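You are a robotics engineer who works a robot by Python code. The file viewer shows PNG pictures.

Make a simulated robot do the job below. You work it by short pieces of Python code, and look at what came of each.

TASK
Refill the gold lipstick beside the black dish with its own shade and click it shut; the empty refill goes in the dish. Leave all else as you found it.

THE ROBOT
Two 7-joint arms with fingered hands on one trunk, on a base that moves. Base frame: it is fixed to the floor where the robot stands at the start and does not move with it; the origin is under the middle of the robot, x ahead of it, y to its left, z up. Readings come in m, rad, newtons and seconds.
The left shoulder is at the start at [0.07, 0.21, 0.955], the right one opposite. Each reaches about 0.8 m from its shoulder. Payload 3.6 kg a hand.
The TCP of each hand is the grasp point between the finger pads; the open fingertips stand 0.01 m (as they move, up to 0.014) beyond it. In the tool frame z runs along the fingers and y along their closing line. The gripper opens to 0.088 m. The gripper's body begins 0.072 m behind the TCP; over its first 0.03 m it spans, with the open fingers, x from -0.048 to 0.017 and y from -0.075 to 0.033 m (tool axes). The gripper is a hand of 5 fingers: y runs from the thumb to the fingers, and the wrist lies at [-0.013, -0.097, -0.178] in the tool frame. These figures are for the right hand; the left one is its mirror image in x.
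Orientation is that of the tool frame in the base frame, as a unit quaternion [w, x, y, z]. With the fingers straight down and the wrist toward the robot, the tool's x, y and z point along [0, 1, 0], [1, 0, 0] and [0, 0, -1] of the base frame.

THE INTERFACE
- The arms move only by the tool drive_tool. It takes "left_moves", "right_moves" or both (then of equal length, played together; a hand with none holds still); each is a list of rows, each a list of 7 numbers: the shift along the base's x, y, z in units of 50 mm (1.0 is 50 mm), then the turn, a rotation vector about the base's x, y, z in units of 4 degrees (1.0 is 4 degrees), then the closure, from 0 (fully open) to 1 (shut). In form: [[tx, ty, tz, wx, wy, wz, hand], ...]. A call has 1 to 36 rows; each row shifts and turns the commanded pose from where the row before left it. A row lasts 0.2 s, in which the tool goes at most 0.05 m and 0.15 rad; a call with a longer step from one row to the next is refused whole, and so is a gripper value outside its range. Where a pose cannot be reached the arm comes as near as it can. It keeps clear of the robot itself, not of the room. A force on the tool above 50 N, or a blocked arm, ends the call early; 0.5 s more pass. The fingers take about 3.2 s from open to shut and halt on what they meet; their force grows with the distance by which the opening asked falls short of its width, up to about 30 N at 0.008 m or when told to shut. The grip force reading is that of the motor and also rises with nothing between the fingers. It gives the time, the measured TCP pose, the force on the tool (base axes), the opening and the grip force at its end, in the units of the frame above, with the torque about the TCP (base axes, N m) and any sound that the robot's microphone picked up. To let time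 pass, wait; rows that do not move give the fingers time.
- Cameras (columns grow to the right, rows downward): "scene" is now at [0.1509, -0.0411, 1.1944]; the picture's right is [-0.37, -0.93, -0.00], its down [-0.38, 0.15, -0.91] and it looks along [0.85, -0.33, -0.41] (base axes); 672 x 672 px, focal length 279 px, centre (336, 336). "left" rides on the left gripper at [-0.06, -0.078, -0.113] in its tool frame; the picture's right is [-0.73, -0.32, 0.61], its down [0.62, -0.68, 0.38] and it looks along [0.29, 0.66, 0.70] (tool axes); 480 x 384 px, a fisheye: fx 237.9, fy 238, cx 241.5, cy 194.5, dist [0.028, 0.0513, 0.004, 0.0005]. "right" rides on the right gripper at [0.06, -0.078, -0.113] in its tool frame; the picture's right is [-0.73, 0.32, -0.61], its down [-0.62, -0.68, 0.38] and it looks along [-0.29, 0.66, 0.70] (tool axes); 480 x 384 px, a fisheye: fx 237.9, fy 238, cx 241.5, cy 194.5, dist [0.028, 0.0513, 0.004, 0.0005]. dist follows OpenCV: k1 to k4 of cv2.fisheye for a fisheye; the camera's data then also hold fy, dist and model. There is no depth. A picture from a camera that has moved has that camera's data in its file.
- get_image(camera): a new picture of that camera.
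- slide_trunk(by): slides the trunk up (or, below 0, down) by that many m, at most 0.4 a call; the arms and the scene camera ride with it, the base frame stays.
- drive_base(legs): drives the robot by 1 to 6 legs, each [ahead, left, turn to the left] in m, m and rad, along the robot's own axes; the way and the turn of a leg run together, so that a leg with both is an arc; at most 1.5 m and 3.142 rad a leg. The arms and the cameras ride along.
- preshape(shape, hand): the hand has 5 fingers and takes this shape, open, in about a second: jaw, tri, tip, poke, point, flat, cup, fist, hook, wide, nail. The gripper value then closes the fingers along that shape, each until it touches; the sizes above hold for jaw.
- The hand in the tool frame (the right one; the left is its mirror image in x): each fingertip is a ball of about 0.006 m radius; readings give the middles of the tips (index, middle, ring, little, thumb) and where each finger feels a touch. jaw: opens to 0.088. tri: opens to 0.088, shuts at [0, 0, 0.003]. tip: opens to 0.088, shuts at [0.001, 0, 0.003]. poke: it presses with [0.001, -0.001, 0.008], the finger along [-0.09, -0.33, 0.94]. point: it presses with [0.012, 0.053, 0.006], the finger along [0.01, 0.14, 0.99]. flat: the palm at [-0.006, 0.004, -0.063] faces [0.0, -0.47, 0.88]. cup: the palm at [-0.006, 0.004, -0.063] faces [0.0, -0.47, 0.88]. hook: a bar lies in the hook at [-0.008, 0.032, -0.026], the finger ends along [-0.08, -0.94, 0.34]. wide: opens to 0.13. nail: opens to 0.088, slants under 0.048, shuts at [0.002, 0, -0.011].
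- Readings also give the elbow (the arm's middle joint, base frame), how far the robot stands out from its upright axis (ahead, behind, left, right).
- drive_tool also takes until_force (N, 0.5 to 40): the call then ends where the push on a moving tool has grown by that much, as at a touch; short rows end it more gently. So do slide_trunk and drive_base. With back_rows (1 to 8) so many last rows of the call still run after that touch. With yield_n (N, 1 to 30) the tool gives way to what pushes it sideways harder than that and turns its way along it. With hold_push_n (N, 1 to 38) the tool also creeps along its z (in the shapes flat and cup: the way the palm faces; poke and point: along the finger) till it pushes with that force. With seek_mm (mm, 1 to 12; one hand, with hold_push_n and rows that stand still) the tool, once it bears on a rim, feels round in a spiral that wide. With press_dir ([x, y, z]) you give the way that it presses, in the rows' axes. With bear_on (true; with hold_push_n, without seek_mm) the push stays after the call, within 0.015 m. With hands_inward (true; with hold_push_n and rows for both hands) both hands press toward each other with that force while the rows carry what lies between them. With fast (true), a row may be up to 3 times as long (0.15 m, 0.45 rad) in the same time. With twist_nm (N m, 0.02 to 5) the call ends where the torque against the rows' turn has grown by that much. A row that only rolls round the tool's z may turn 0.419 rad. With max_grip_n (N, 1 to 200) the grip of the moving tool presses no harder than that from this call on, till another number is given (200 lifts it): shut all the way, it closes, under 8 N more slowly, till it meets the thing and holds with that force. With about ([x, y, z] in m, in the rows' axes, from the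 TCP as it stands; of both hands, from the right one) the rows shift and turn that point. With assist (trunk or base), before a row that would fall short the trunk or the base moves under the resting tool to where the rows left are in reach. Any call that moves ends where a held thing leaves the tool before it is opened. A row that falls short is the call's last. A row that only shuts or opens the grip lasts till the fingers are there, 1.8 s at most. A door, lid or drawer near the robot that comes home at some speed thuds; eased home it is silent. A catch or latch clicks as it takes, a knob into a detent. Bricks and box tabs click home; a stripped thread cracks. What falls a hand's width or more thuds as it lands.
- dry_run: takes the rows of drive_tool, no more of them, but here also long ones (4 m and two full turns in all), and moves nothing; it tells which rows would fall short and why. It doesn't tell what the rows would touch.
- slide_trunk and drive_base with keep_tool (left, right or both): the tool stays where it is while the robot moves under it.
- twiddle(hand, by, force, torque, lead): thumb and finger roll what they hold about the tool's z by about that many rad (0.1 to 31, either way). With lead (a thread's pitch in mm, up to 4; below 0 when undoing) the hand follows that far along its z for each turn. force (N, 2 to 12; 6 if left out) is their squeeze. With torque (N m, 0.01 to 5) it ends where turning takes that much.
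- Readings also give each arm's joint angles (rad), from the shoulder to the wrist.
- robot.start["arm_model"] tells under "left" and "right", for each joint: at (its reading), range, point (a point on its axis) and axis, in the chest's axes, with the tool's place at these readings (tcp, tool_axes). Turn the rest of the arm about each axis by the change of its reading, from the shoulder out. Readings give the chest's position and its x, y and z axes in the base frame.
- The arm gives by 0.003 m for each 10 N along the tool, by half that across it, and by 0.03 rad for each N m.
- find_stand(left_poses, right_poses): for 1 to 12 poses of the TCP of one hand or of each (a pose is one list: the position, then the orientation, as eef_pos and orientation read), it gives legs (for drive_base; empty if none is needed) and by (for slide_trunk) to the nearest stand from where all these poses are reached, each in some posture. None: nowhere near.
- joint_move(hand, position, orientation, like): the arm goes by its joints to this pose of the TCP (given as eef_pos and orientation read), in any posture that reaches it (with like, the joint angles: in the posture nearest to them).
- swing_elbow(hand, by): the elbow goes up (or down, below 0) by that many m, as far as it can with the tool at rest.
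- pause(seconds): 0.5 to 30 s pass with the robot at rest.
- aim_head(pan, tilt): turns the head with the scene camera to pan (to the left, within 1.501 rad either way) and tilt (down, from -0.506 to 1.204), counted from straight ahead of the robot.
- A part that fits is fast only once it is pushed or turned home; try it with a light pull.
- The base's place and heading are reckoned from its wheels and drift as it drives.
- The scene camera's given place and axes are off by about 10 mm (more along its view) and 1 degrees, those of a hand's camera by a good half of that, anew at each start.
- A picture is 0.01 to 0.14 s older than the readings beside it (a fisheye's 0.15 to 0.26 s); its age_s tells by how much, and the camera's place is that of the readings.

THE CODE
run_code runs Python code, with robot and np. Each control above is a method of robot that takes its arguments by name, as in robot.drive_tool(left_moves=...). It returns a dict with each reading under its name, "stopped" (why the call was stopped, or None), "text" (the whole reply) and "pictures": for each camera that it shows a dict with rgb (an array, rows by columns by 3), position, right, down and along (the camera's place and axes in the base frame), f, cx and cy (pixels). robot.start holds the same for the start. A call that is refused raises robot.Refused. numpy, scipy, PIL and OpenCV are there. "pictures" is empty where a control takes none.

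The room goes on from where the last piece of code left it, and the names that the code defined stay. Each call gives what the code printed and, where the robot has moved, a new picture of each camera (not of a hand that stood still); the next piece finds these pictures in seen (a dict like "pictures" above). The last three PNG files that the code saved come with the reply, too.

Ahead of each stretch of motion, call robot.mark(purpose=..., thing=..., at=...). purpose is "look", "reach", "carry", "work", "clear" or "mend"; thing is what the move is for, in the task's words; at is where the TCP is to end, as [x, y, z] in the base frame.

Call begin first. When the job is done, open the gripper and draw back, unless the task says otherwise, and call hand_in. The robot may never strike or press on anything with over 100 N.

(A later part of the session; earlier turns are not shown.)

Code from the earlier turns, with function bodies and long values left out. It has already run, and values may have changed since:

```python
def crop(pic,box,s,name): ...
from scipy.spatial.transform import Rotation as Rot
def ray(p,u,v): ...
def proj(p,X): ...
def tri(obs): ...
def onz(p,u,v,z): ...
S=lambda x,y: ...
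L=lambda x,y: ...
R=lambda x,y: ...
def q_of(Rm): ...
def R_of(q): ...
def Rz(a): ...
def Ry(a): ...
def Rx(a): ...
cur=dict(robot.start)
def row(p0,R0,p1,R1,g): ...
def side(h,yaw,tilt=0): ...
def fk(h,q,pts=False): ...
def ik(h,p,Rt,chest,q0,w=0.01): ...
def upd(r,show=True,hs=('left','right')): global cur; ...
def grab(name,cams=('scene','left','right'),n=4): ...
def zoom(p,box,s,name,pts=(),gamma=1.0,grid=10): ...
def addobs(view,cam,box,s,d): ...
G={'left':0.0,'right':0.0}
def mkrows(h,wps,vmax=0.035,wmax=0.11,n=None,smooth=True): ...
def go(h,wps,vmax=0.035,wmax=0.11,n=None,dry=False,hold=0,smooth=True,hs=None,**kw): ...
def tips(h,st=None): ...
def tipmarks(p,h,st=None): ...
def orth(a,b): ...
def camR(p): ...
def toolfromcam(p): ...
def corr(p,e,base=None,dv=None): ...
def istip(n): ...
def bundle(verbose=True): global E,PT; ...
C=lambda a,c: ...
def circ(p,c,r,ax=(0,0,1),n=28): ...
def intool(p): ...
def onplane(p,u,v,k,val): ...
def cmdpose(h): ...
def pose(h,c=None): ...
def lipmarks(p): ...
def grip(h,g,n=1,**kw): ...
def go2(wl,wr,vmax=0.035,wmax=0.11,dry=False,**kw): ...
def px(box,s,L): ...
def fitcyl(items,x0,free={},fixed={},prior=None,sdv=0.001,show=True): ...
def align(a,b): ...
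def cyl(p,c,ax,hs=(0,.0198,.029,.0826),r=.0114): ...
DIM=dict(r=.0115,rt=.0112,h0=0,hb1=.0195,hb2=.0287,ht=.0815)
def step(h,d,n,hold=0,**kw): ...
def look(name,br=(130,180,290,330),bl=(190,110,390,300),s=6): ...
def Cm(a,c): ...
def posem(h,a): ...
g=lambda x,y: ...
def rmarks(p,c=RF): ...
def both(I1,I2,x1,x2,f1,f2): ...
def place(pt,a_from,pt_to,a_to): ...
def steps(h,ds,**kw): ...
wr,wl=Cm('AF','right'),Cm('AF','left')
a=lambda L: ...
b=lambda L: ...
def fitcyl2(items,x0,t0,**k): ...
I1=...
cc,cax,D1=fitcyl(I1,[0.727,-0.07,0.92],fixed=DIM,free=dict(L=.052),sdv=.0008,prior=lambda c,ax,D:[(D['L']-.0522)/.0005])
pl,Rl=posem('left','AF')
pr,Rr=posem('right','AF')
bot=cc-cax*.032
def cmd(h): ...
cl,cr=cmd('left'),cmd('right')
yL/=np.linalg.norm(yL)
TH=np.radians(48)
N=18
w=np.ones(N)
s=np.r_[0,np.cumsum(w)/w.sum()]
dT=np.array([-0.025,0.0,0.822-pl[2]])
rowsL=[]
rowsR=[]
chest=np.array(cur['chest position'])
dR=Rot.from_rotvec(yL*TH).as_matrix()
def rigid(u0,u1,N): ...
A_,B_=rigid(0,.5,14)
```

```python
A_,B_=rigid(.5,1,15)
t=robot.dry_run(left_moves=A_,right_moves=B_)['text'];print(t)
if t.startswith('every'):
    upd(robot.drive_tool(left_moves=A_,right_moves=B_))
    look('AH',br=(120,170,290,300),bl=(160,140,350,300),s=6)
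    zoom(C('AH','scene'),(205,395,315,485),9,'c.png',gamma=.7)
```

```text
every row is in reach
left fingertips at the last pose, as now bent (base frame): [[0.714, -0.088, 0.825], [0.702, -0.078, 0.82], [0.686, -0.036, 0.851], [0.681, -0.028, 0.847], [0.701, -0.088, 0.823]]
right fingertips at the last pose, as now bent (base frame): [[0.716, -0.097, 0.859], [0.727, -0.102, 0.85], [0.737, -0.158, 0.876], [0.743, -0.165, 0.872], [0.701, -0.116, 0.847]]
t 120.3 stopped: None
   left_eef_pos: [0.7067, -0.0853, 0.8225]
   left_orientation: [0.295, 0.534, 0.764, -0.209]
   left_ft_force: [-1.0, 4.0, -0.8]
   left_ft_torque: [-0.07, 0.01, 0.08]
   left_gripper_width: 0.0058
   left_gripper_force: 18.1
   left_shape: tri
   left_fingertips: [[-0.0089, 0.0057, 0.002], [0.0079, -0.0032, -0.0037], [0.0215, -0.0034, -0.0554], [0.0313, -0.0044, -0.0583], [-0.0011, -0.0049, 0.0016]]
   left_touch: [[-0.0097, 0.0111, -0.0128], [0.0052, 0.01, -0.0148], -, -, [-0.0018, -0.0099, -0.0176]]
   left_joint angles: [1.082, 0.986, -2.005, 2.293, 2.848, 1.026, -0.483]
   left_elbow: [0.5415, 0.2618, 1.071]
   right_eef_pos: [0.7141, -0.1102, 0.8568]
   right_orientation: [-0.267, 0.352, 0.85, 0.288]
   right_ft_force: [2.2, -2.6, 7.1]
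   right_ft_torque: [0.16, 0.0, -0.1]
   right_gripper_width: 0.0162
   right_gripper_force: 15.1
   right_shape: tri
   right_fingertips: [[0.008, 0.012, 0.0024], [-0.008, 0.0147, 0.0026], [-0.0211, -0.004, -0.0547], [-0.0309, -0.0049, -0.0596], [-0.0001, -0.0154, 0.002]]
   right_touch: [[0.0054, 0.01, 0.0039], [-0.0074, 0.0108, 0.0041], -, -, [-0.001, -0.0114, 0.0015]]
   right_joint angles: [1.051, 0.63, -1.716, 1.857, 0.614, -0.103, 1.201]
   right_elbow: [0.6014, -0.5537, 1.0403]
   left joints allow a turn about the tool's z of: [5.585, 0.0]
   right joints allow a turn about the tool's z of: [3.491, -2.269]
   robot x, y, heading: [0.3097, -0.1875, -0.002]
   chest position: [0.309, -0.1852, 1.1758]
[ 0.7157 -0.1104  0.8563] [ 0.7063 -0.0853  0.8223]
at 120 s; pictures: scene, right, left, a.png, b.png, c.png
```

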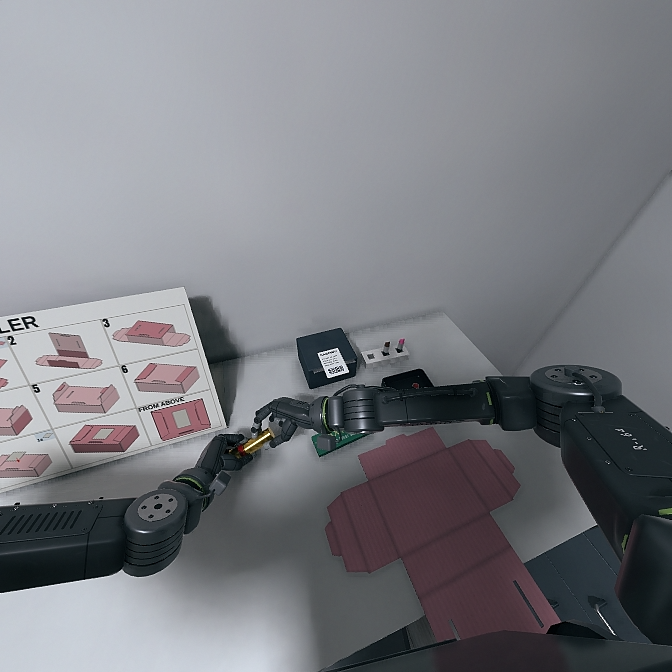

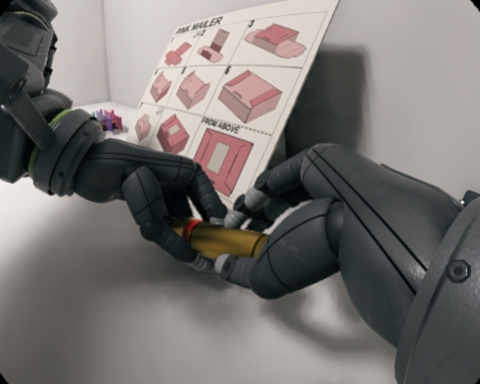

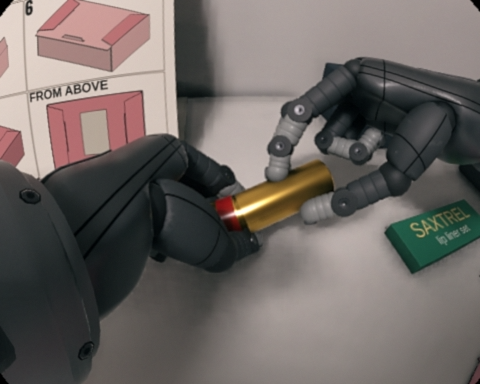

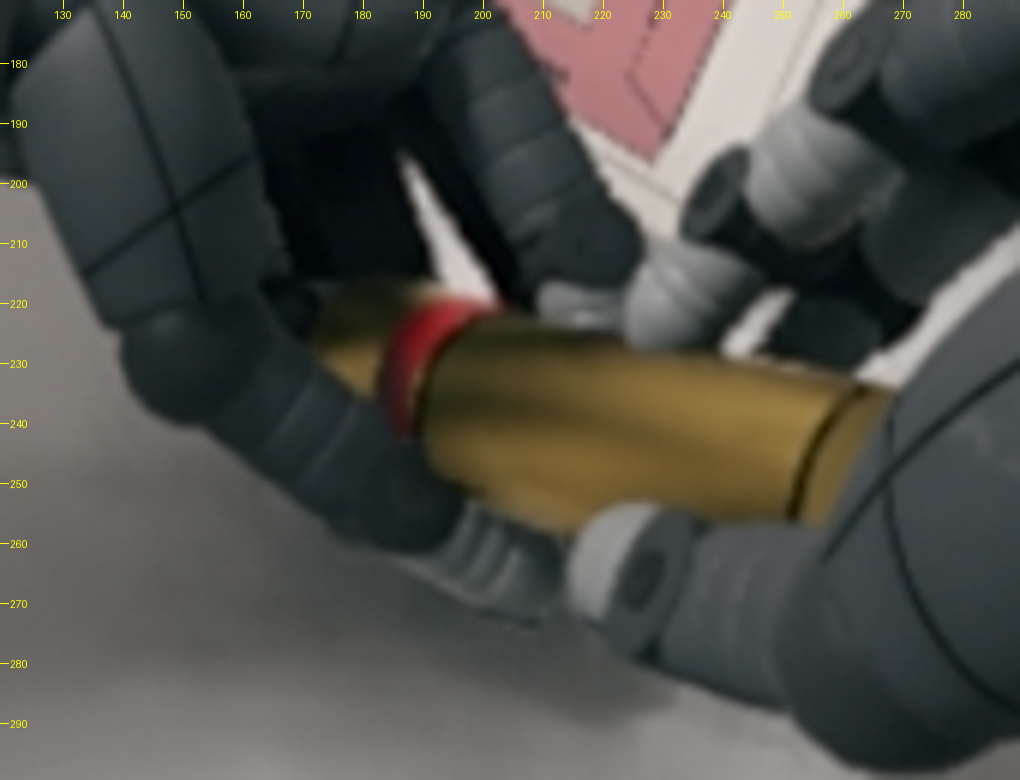

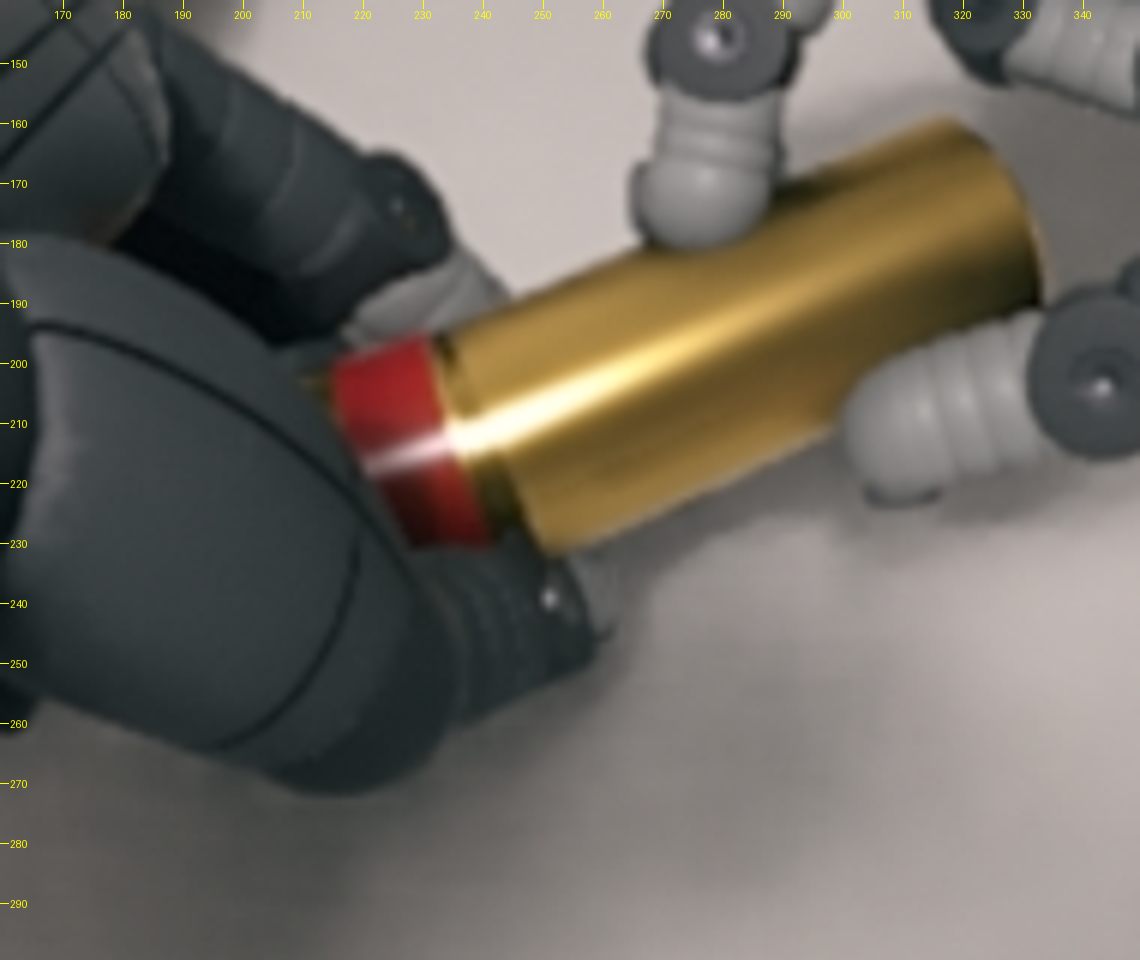

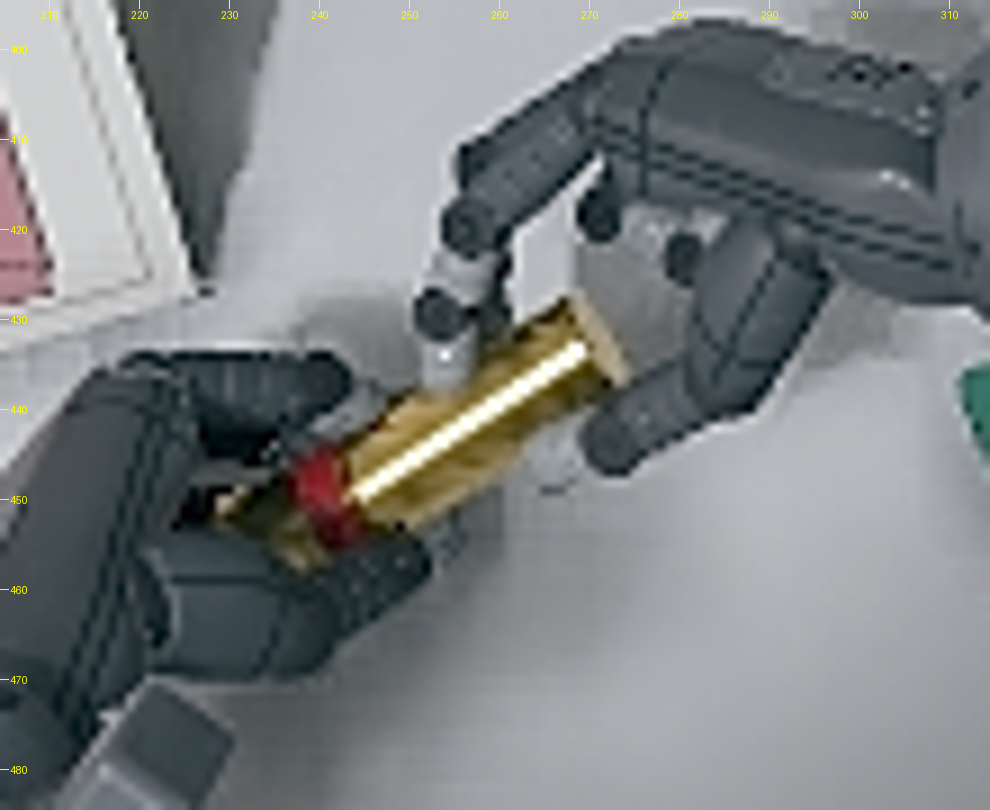

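```python
Z=lambda dz,g:[0,0,dz/.05,0,0,0,g]
gl=[1,1,1]+list(np.linspace(0.96,0.62,10))+[0.62]
dl=[-.0015,-.003,-.0015]+[0]*11
dr=[-.0015,-.003,-.0015]+[0,-.0007,-.0012,-.0015,-.0015,-.0015,-.001,-.0006,0,0,0]
upd(robot.drive_tool(left_moves=[Z(d,float(g)) for d,g in zip(dl,gl)],right_moves=[Z(d,1) for d in dr]));G['left']=0.62
look('AI',br=(120,170,290,300),bl=(160,140,350,300),s=6)
zoom(C('AI','scene'),(205,395,315,485),9,'c.png',gamma=.7)
```

```text
t 123.9 stopped: None
   left_eef_pos: [0.7061, -0.0859, 0.8189]
   left_orientation: [0.294, 0.538, 0.763, -0.203]
   left_ft_force: [1.1, 1.4, 2.3]
   left_mean force: [-0.37, 1.18, 2.67]
   left_ft_torque: [0.07, 0.0, -0.01]
   left_gripper_width: 0.0341
   left_gripper_force: 0.1
   left_shape: tri
   left_fingertips: [[-0.0075, 0.023, 0.0023], [0.0062, 0.0231, 0.0037], [0.0211, -0.0064, -0.0459], [0.0296, -0.0062, -0.0515], [-0.0001, -0.0232, 0.0021]]
   left_touch: [-, -, [0.0236, -0.001, -0.0267], -, -]
   left_joint angles: [1.077, 0.976, -2.009, 2.283, 2.841, 1.03, -0.485]
   left_elbow: [0.5429, 0.2626, 1.0708]
   right_eef_pos: [0.7132, -0.11, 0.8384]
   right_orientation: [-0.266, 0.352, 0.852, 0.284]
   right_ft_force: [0.6, -2.5, 1.2]
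   right_mean force: [0.81, -1.49, 1.33]
   right_ft_torque: [0.04, 0.01, -0.01]
   right_gripper_width: 0.0157
   right_gripper_force: 12.5
   right_shape: tri
   right_fingertips: [[0.008, 0.012, 0.0024], [-0.006, 0.015, 0.0024], [-0.0211, -0.004, -0.0547], [-0.0309, -0.0049, -0.0596], [-0.001, -0.0146, 0.0021]]
   right_touch: [[0.0055, 0.0092, 0.0041], [-0.0057, 0.012, 0.0036], -, -, [-0.001, -0.0114, 0.0016]]
   right_joint angles: [1.026, 0.614, -1.726, 1.815, 0.604, -0.077, 1.185]
   right_elbow: [0.6009, -0.5504, 1.0349]
   left joints allow a turn about the tool's z of: [5.585, 0.0]
   right joints allow a turn about the tool's z of: [3.491, -2.094]
   robot x, y, heading: [0.3097, -0.1875, -0.002]
   chest position: [0.3086, -0.1853, 1.1758]
[ 0.7133 -0.1114  0.8403] [ 0.7059 -0.0849  0.8189]
at 124 s; pictures: scene, right, left, a.png, b.png, c.png
```

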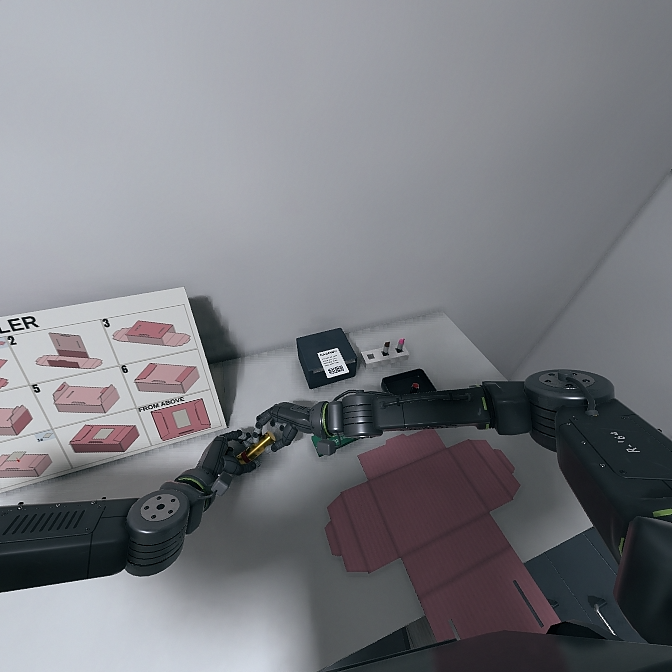

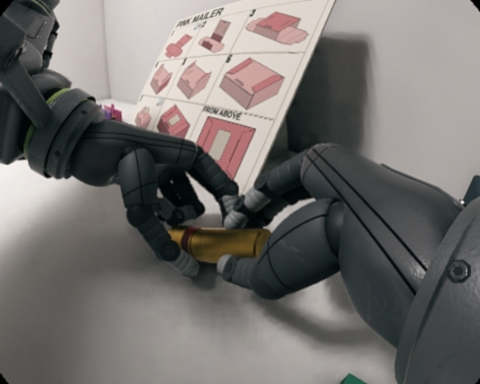

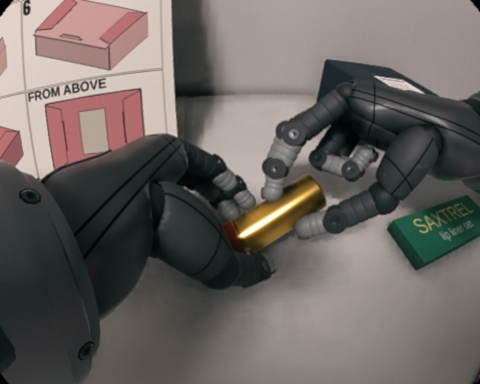

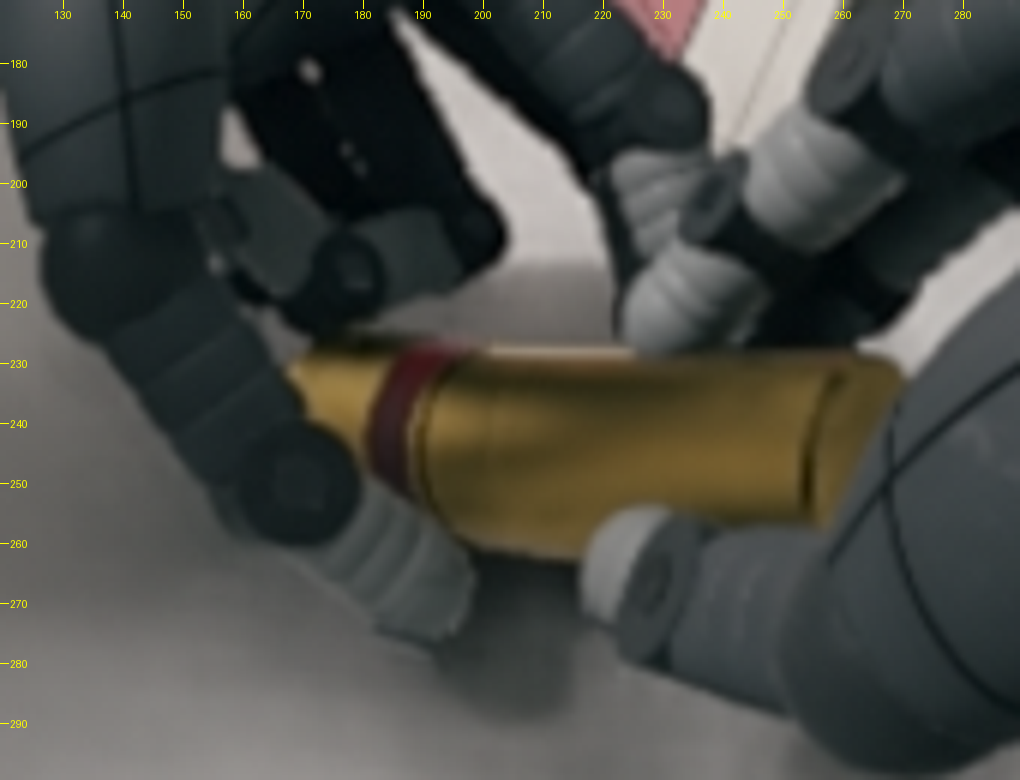

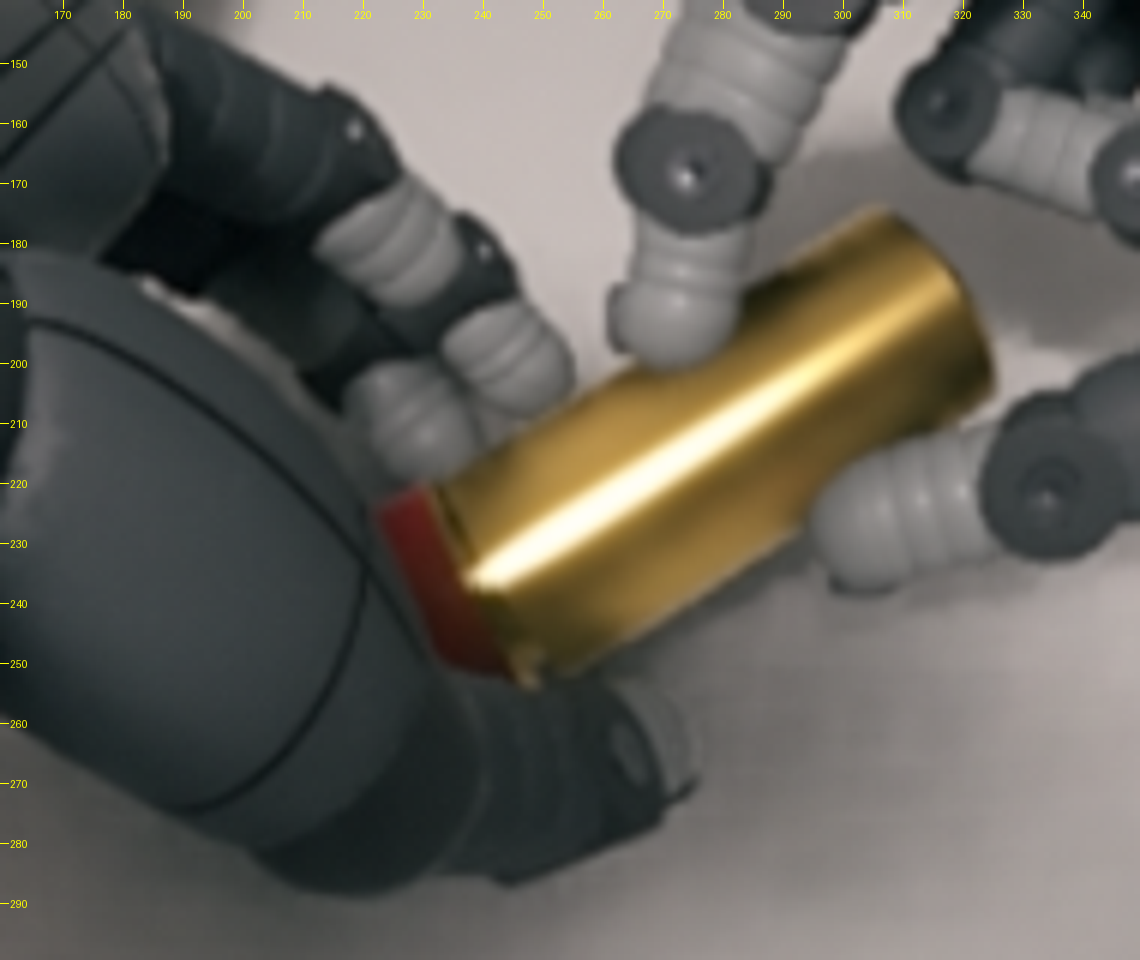

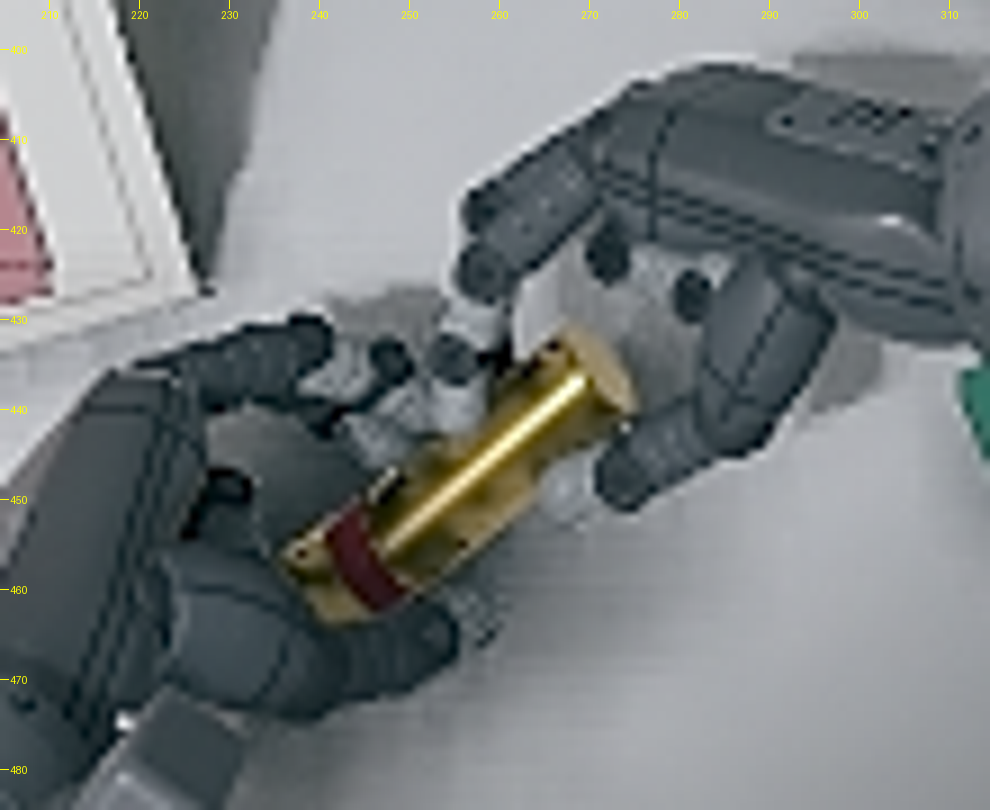

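```python
p0,R0=pose('left')
W=[(p0+[-0.004,0.006,0.010],None,0.57),(p0+[-0.014,0.03,0.04],None,0.45),([0.625,0.075,0.915],side('left',-70,32),0.3)]
t=robot.dry_run(left_moves=mkrows('left',W,0.012))['text'];print(t)
if t.startswith('every'):
    robot.mark(purpose="clear",thing="gold lipstick's case",at=[0.625,0.075,0.915])
    go('left',W,vmax=0.012,hs=('left','right'))
    look('AJ',br=(140,190,290,300),bl=(230,170,360,290),s=8)
    zoom(C('AJ','scene'),(205,395,315,485),9,'c.png',gamma=.7)
```

```text
every row is in reach
left fingertips at the last pose, as now bent (base frame): [[0.649, 0.076, 0.919], [0.647, 0.083, 0.906], [0.603, 0.12, 0.921], [0.599, 0.129, 0.916], [0.604, 0.065, 0.913]]
t 128.4 stopped: None
   left_eef_pos: [0.6252, 0.0742, 0.9138]
   left_orientation: [0.395, 0.501, 0.717, -0.279]
   left_ft_force: [0.3, 0.4, -0.2]
   left_ft_torque: [0.01, 0.03, 0.03]
   left_gripper_width: 0.0598
   left_gripper_force: 0.0
   left_shape: tri
   left_fingertips: [[-0.0081, 0.0362, 0.0029], [0.007, 0.0359, 0.0045], [0.0211, -0.0064, -0.0459], [0.0296, -0.0062, -0.0515], [-0.0003, -0.0372, 0.0021]]
   left_joint angles: [1.267, 1.922, -2.178, 2.435, 1.737, 0.262, 0.461]
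   left_elbow: [0.2943, 0.3197, 1.1819]
   right_eef_pos: [0.7135, -0.1094, 0.8385]
   right_orientation: [-0.265, 0.352, 0.851, 0.284]
   right_ft_force: [0.8, -0.1, -0.2]
   right_ft_torque: [0.03, -0.02, 0.02]
   right_gripper_width: 0.0161
   right_gripper_force: 10.0
   right_shape: tri
   right_fingertips: [[0.008, 0.012, 0.0024], [-0.0072, 0.0133, 0.003], [-0.0211, -0.004, -0.0547], [-0.0309, -0.0049, -0.0596], [-0.0002, -0.0155, 0.0023]]
   right_touch: [[0.0051, 0.0094, 0.0032], [-0.0058, 0.0107, 0.0031], -, -, [-0.0005, -0.0114, 0.0026]]
   right_joint angles: [1.03, 0.613, -1.726, 1.815, 0.606, -0.079, 1.187]
   right_elbow: [0.6001, -0.553, 1.0303]
   left joints allow a turn about the tool's z of: [0.0, 0.0]
   robot x, y, heading: [0.3097, -0.1875, -0.002]
   chest position: [0.3077, -0.1859, 1.1742]
[ 0.7138 -0.1097  0.841 ] [0.6257 0.0747 0.9142]
at 128 s; pictures: scene, left, a.png, b.png, c.png
```

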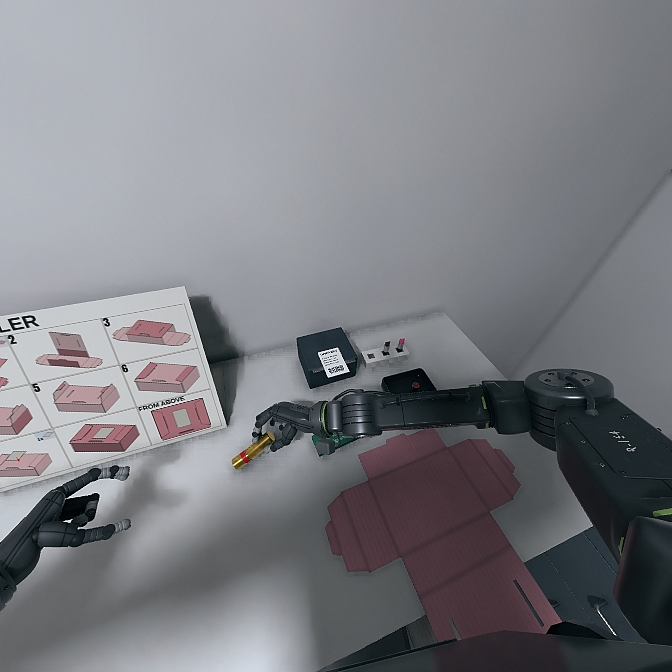

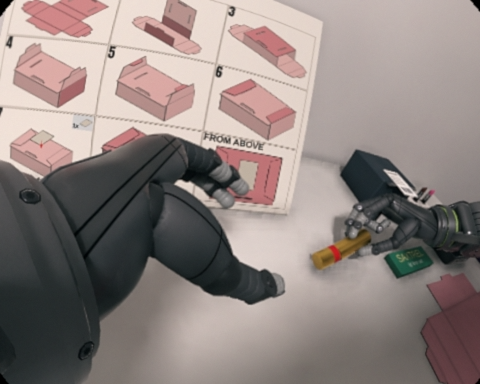

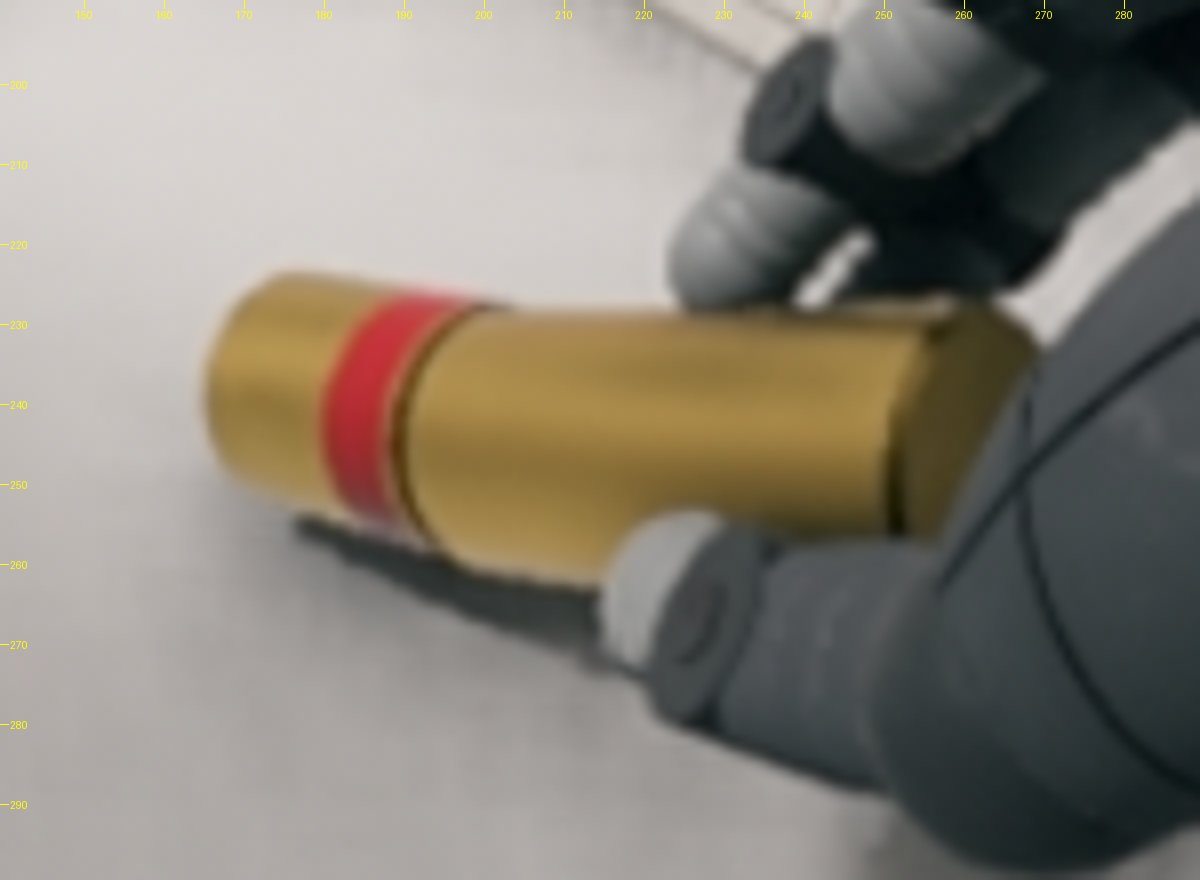

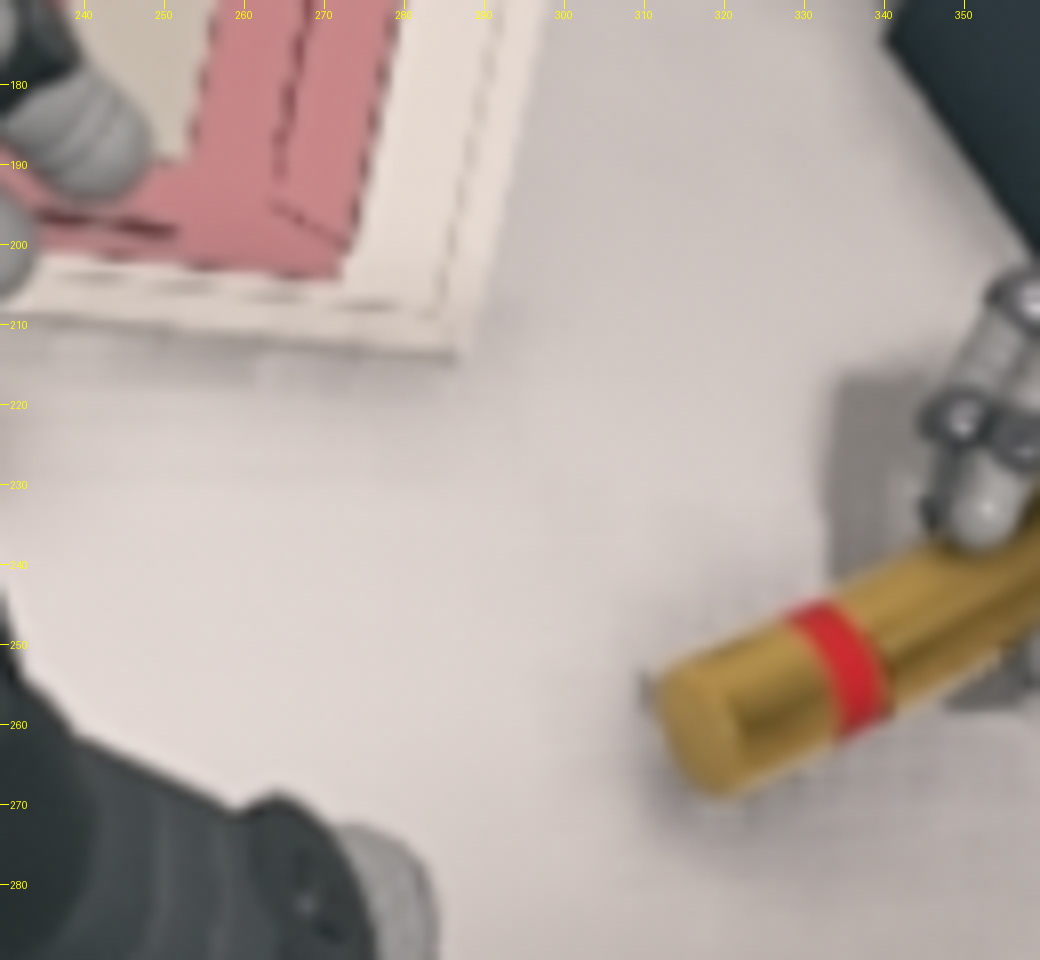

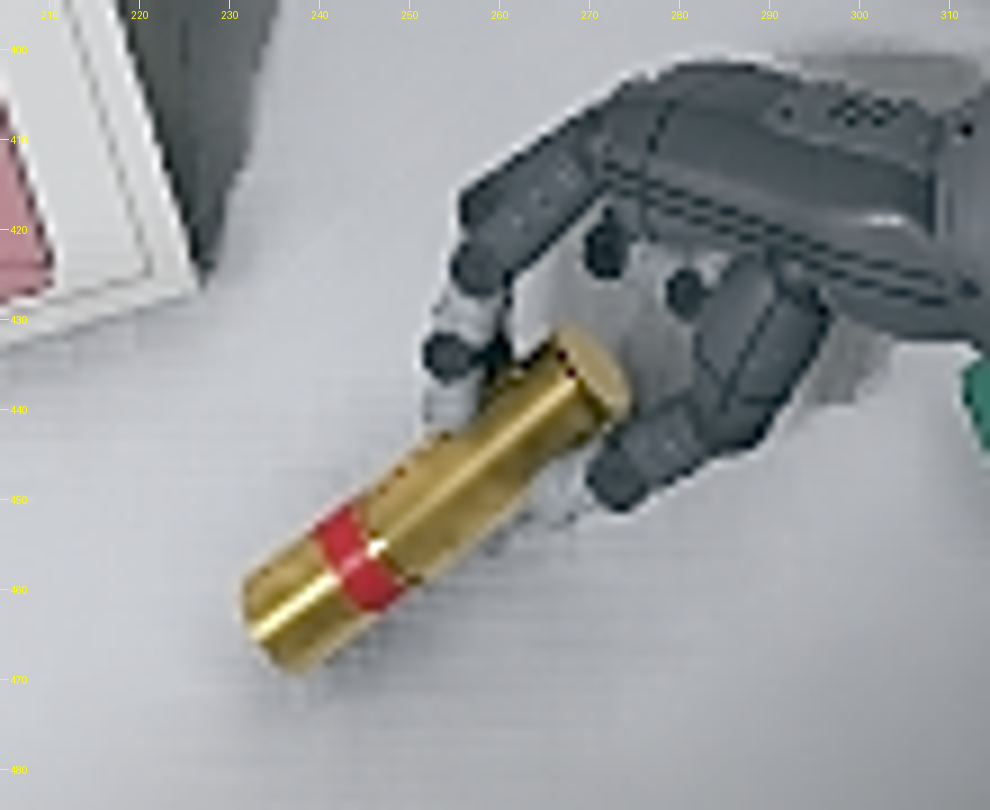

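```python
wr,wl,ws=Cm('AJ','right'),Cm('AJ','left'),Cm('AJ','scene');a=lambda L:px((140,190),8,L);b=lambda L:px((230,170),8,L);c=lambda L:px((205,395),9,L)
Q=align([0.4,-0.83,0.4],[0,0,1]);O0=np.array([0.7,-0.08,0.82])
def rotcam(p):return dict(p,position=Q@(p['position']-O0),right=Q@p['right'],down=Q@p['down'],along=Q@p['along'])
wr_,wl_,ws_=rotcam(wr),rotcam(wl),rotcam(ws)
I1=[(wr_,'side','r',0,a([(560,309),(640,308),(810,304),(920,299),(520,579),(585,586)])),(wr_,'ring','r','h0',a([(408,440),(425,370),(470,320),(425,520),(465,565)])),(wr_,'ring','rt','L',a([(985,302),(1030,345),(897,500),(900,420),(935,335)])),
 (wl_,'side','r',0,b([(870,575),(920,548),(920,695),(980,662)])),(ws_,'side','r',0,c([(400,470),(520,367),(460,545),(520,490),(435,438)])),(ws_,'axis',0,'L',c([(593,371)]))]
I2=[(wr_,'side','r',0,a([(350,276),(430,289),(280,500),(390,537)])),(wr_,'ring','rt','h0',a([(204,400),(222,325),(275,274),(225,470)])),(wr_,'ring','r','hb1',a([(321,420),(340,350),(385,300),(340,495)])),(wr_,'ring','r','hb2',a([(378,430),(397,365),(440,312),(392,500)])),
 (wl_,'axis',0,'h0',b([(699,728)])),(wl_,'side','r',0,b([(720,640),(790,610),(770,775),(840,742)])),(ws_,'side','r',0,c([(280,558),(335,514),(340,645),(390,606)]))]
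(cc,cax,D1),(c0,ax,D2),dv=both(I1,I2,[0,0,0],[0,0,-0.03],dict(L=.052),{})
cc=Q.T@cc+O0;c0=Q.T@c0+O0;cax=Q.T@cax;ax=Q.T@ax
dn=np.array([0,0,-1.])+ax*ax[2];dn/=np.linalg.norm(dn);rim=c0+dn*.0112
pr,Rr=posem('right','AJ');gpt=cc+cax*((pr+Rr@[0,0,.003]-cc)@cax)
print('cap',cc,cax,'case',c0,ax,'angle',np.degrees(np.arccos(ax@cax)),'rim',rim,'gap',np.linalg.norm(cc-c0)-.0305,'grasp',gpt,np.linalg.norm(gpt-cc),Rr.T@cax)
```

```text
dv [ 0.0007 -0.0004 -0.0003] [-0.0001 -0.0008 -0.0005]
c [-0.0002  0.0011  0.0051] ax [0.004  0.0234 0.9997] {'L': 0.0496} dv [ 0. -0. -0.] rms 0.45
[ 0.3  0.3  0.2  0.4  0.5  0.5  0.1  0.  -0.2  0.  -0.2 -0.3  0.6 -0.1  0.2  0.4  0.1 -0.3 -1.1 -0.5 -0.4 -0.9 -0.7 -0.8 -0.4 -0.5 -0.7  0.  -0.  -0. ]
c [ 0.0016  0.0046 -0.0279] ax [-0.0377 -0.0801  0.9961] {} dv [-0. -0. -0.] rms 0.32
[ 0.4  0.2 -0.   0.5  0.3  0.2 -0.7 -0.4  0.5  0.5  0.   0.4 -0.3 -0.1 -0.3 -0.1  0.4 -0.3  0.1 -0.   0.2  0.2 -0.7 -0.4  0.3  0.2 -0.  -0.  -0. ]
cap [ 0.7021 -0.0837  0.823 ] [ 0.4071 -0.8132  0.4159] case [ 0.6914 -0.0542  0.812 ] [ 0.3444 -0.873   0.3455] angle 6.400149677205722 rim [ 0.6928 -0.0578  0.8015] gap 0.002706126411626514 grasp [ 0.7145 -0.1085  0.8357] 0.03055230175582444 [-0.3426 -0.0515 -0.9381]
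at 128 s; pictures: none, as the robot has not moved
```

```python
dRv=Rot.from_matrix(align(cax,[0,0,1])).as_rotvec();dRf=Rot.from_rotvec(dRv).as_matrix()
ccf=rim+dRf@(cc-rim);print('cap rim after pure turn',ccf-rim)
short=(ccf[2]-rim[2])-0.0315;print('shorten',short)
N=22;w=np.ones(N);w[[0,-1]]=.25;w[[1,-2]]=.55;w[[2,-3]]=.85;s=np.r_[0,np.cumsum(w)/w.sum()]
def Pk(u):
    Ru=Rot.from_rotvec(dRv*u).as_matrix();return rim+Ru@(pr-cax*short*min(1,u*1.6)-rim),Ru@Rr
rows=[[float(x) for x in row(*Pk(s[k]),*Pk(s[k+1]),1)] for k in range(N)]
t=robot.dry_run(right_moves=rows)['text'];print(t,Pk(1))
print(ik('right',*Pk(1),np.array(cur['chest position']),np.array([1.4,.25,-1.8,1.9,.8,-1.1,1.1]),w=1e-3))
```

```text
cap rim after pure turn [-0.0066  0.0059  0.0337]
shorten 0.002241703258132083
every row is in reach
right fingertips at the last pose, as now bent (base frame): [[0.686, -0.035, 0.859], [0.698, -0.043, 0.864], [0.682, -0.049, 0.924], [0.688, -0.055, 0.931], [0.673, -0.059, 0.864]] (array([ 0.6834, -0.0488,  0.8664]), array([[-0.7008,  0.679 ,  0.2187],
       [ 0.6257,  0.7323, -0.2686],
       [-0.3426, -0.0515, -0.9381]]))
(array([ 1.6341, -0.1524, -2.049 ,  1.872 ,  0.7663, -1.2503,  1.3744]), np.float64(9.055881725738884e-07), array([ 0.6753, -0.3223,  1.1809]))
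at 128 s; pictures: scene
```

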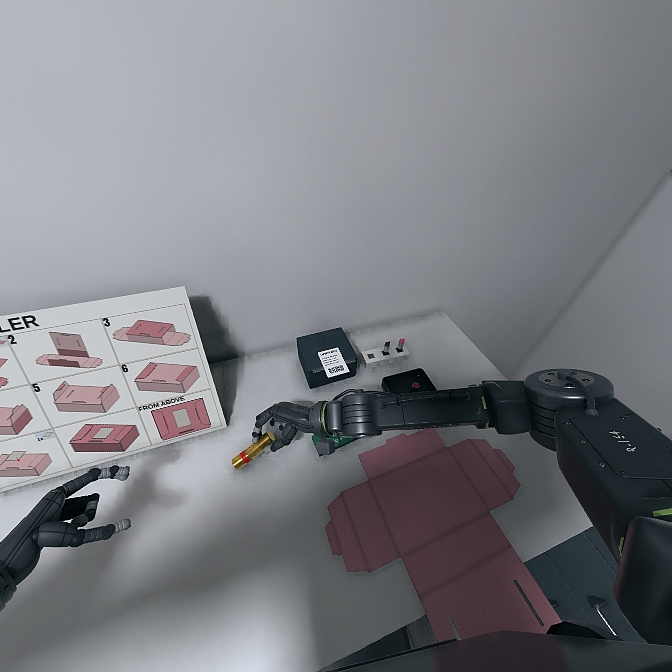

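```python
robot.mark(purpose="mend",thing="gold lipstick",at=[float(x) for x in Pk(1)[0]])
upd(robot.drive_tool(right_moves=rows),hs=('right',))
look('AK',br=(140,190,290,300),bl=(290,180,400,290),s=8)
zoom(C('AK','scene'),(185,405,295,495),9,'c.png',gamma=.7)
```

```text
t 133.3 stopped: None
   right_eef_pos: [0.6816, -0.0466, 0.8665]
   right_orientation: [0.153, 0.356, 0.918, -0.088]
   right_ft_force: [-0.4, 0.3, 3.6]
   right_ft_torque: [0.02, 0.03, -0.02]
   right_gripper_width: 0.0162
   right_gripper_force: 14.9
   right_shape: tri
   right_fingertips: [[0.008, 0.012, 0.0024], [-0.0077, 0.0142, 0.0026], [-0.0211, -0.004, -0.0547], [-0.0309, -0.0049, -0.0596], [-0.0002, -0.0155, 0.0023]]
   right_touch: [[0.0052, 0.0091, 0.0038], [-0.0068, 0.0109, 0.0033], -, -, [-0.0012, -0.0114, 0.0022]]
   right_joint angles: [1.421, -0.075, -1.89, 1.871, 0.644, -1.417, 1.189]
   right_elbow: [0.6759, -0.3484, 1.1197]
   right joints allow a turn about the tool's z of: [0.349, -2.094]
   robot x, y, heading: [0.3097, -0.1875, -0.002]
   chest position: [0.3076, -0.1831, 1.1754]
[ 0.6837 -0.0467  0.8681] [0.6263 0.0756 0.9137]
at 133 s; pictures: scene, right, a.png, b.png, c.png
```

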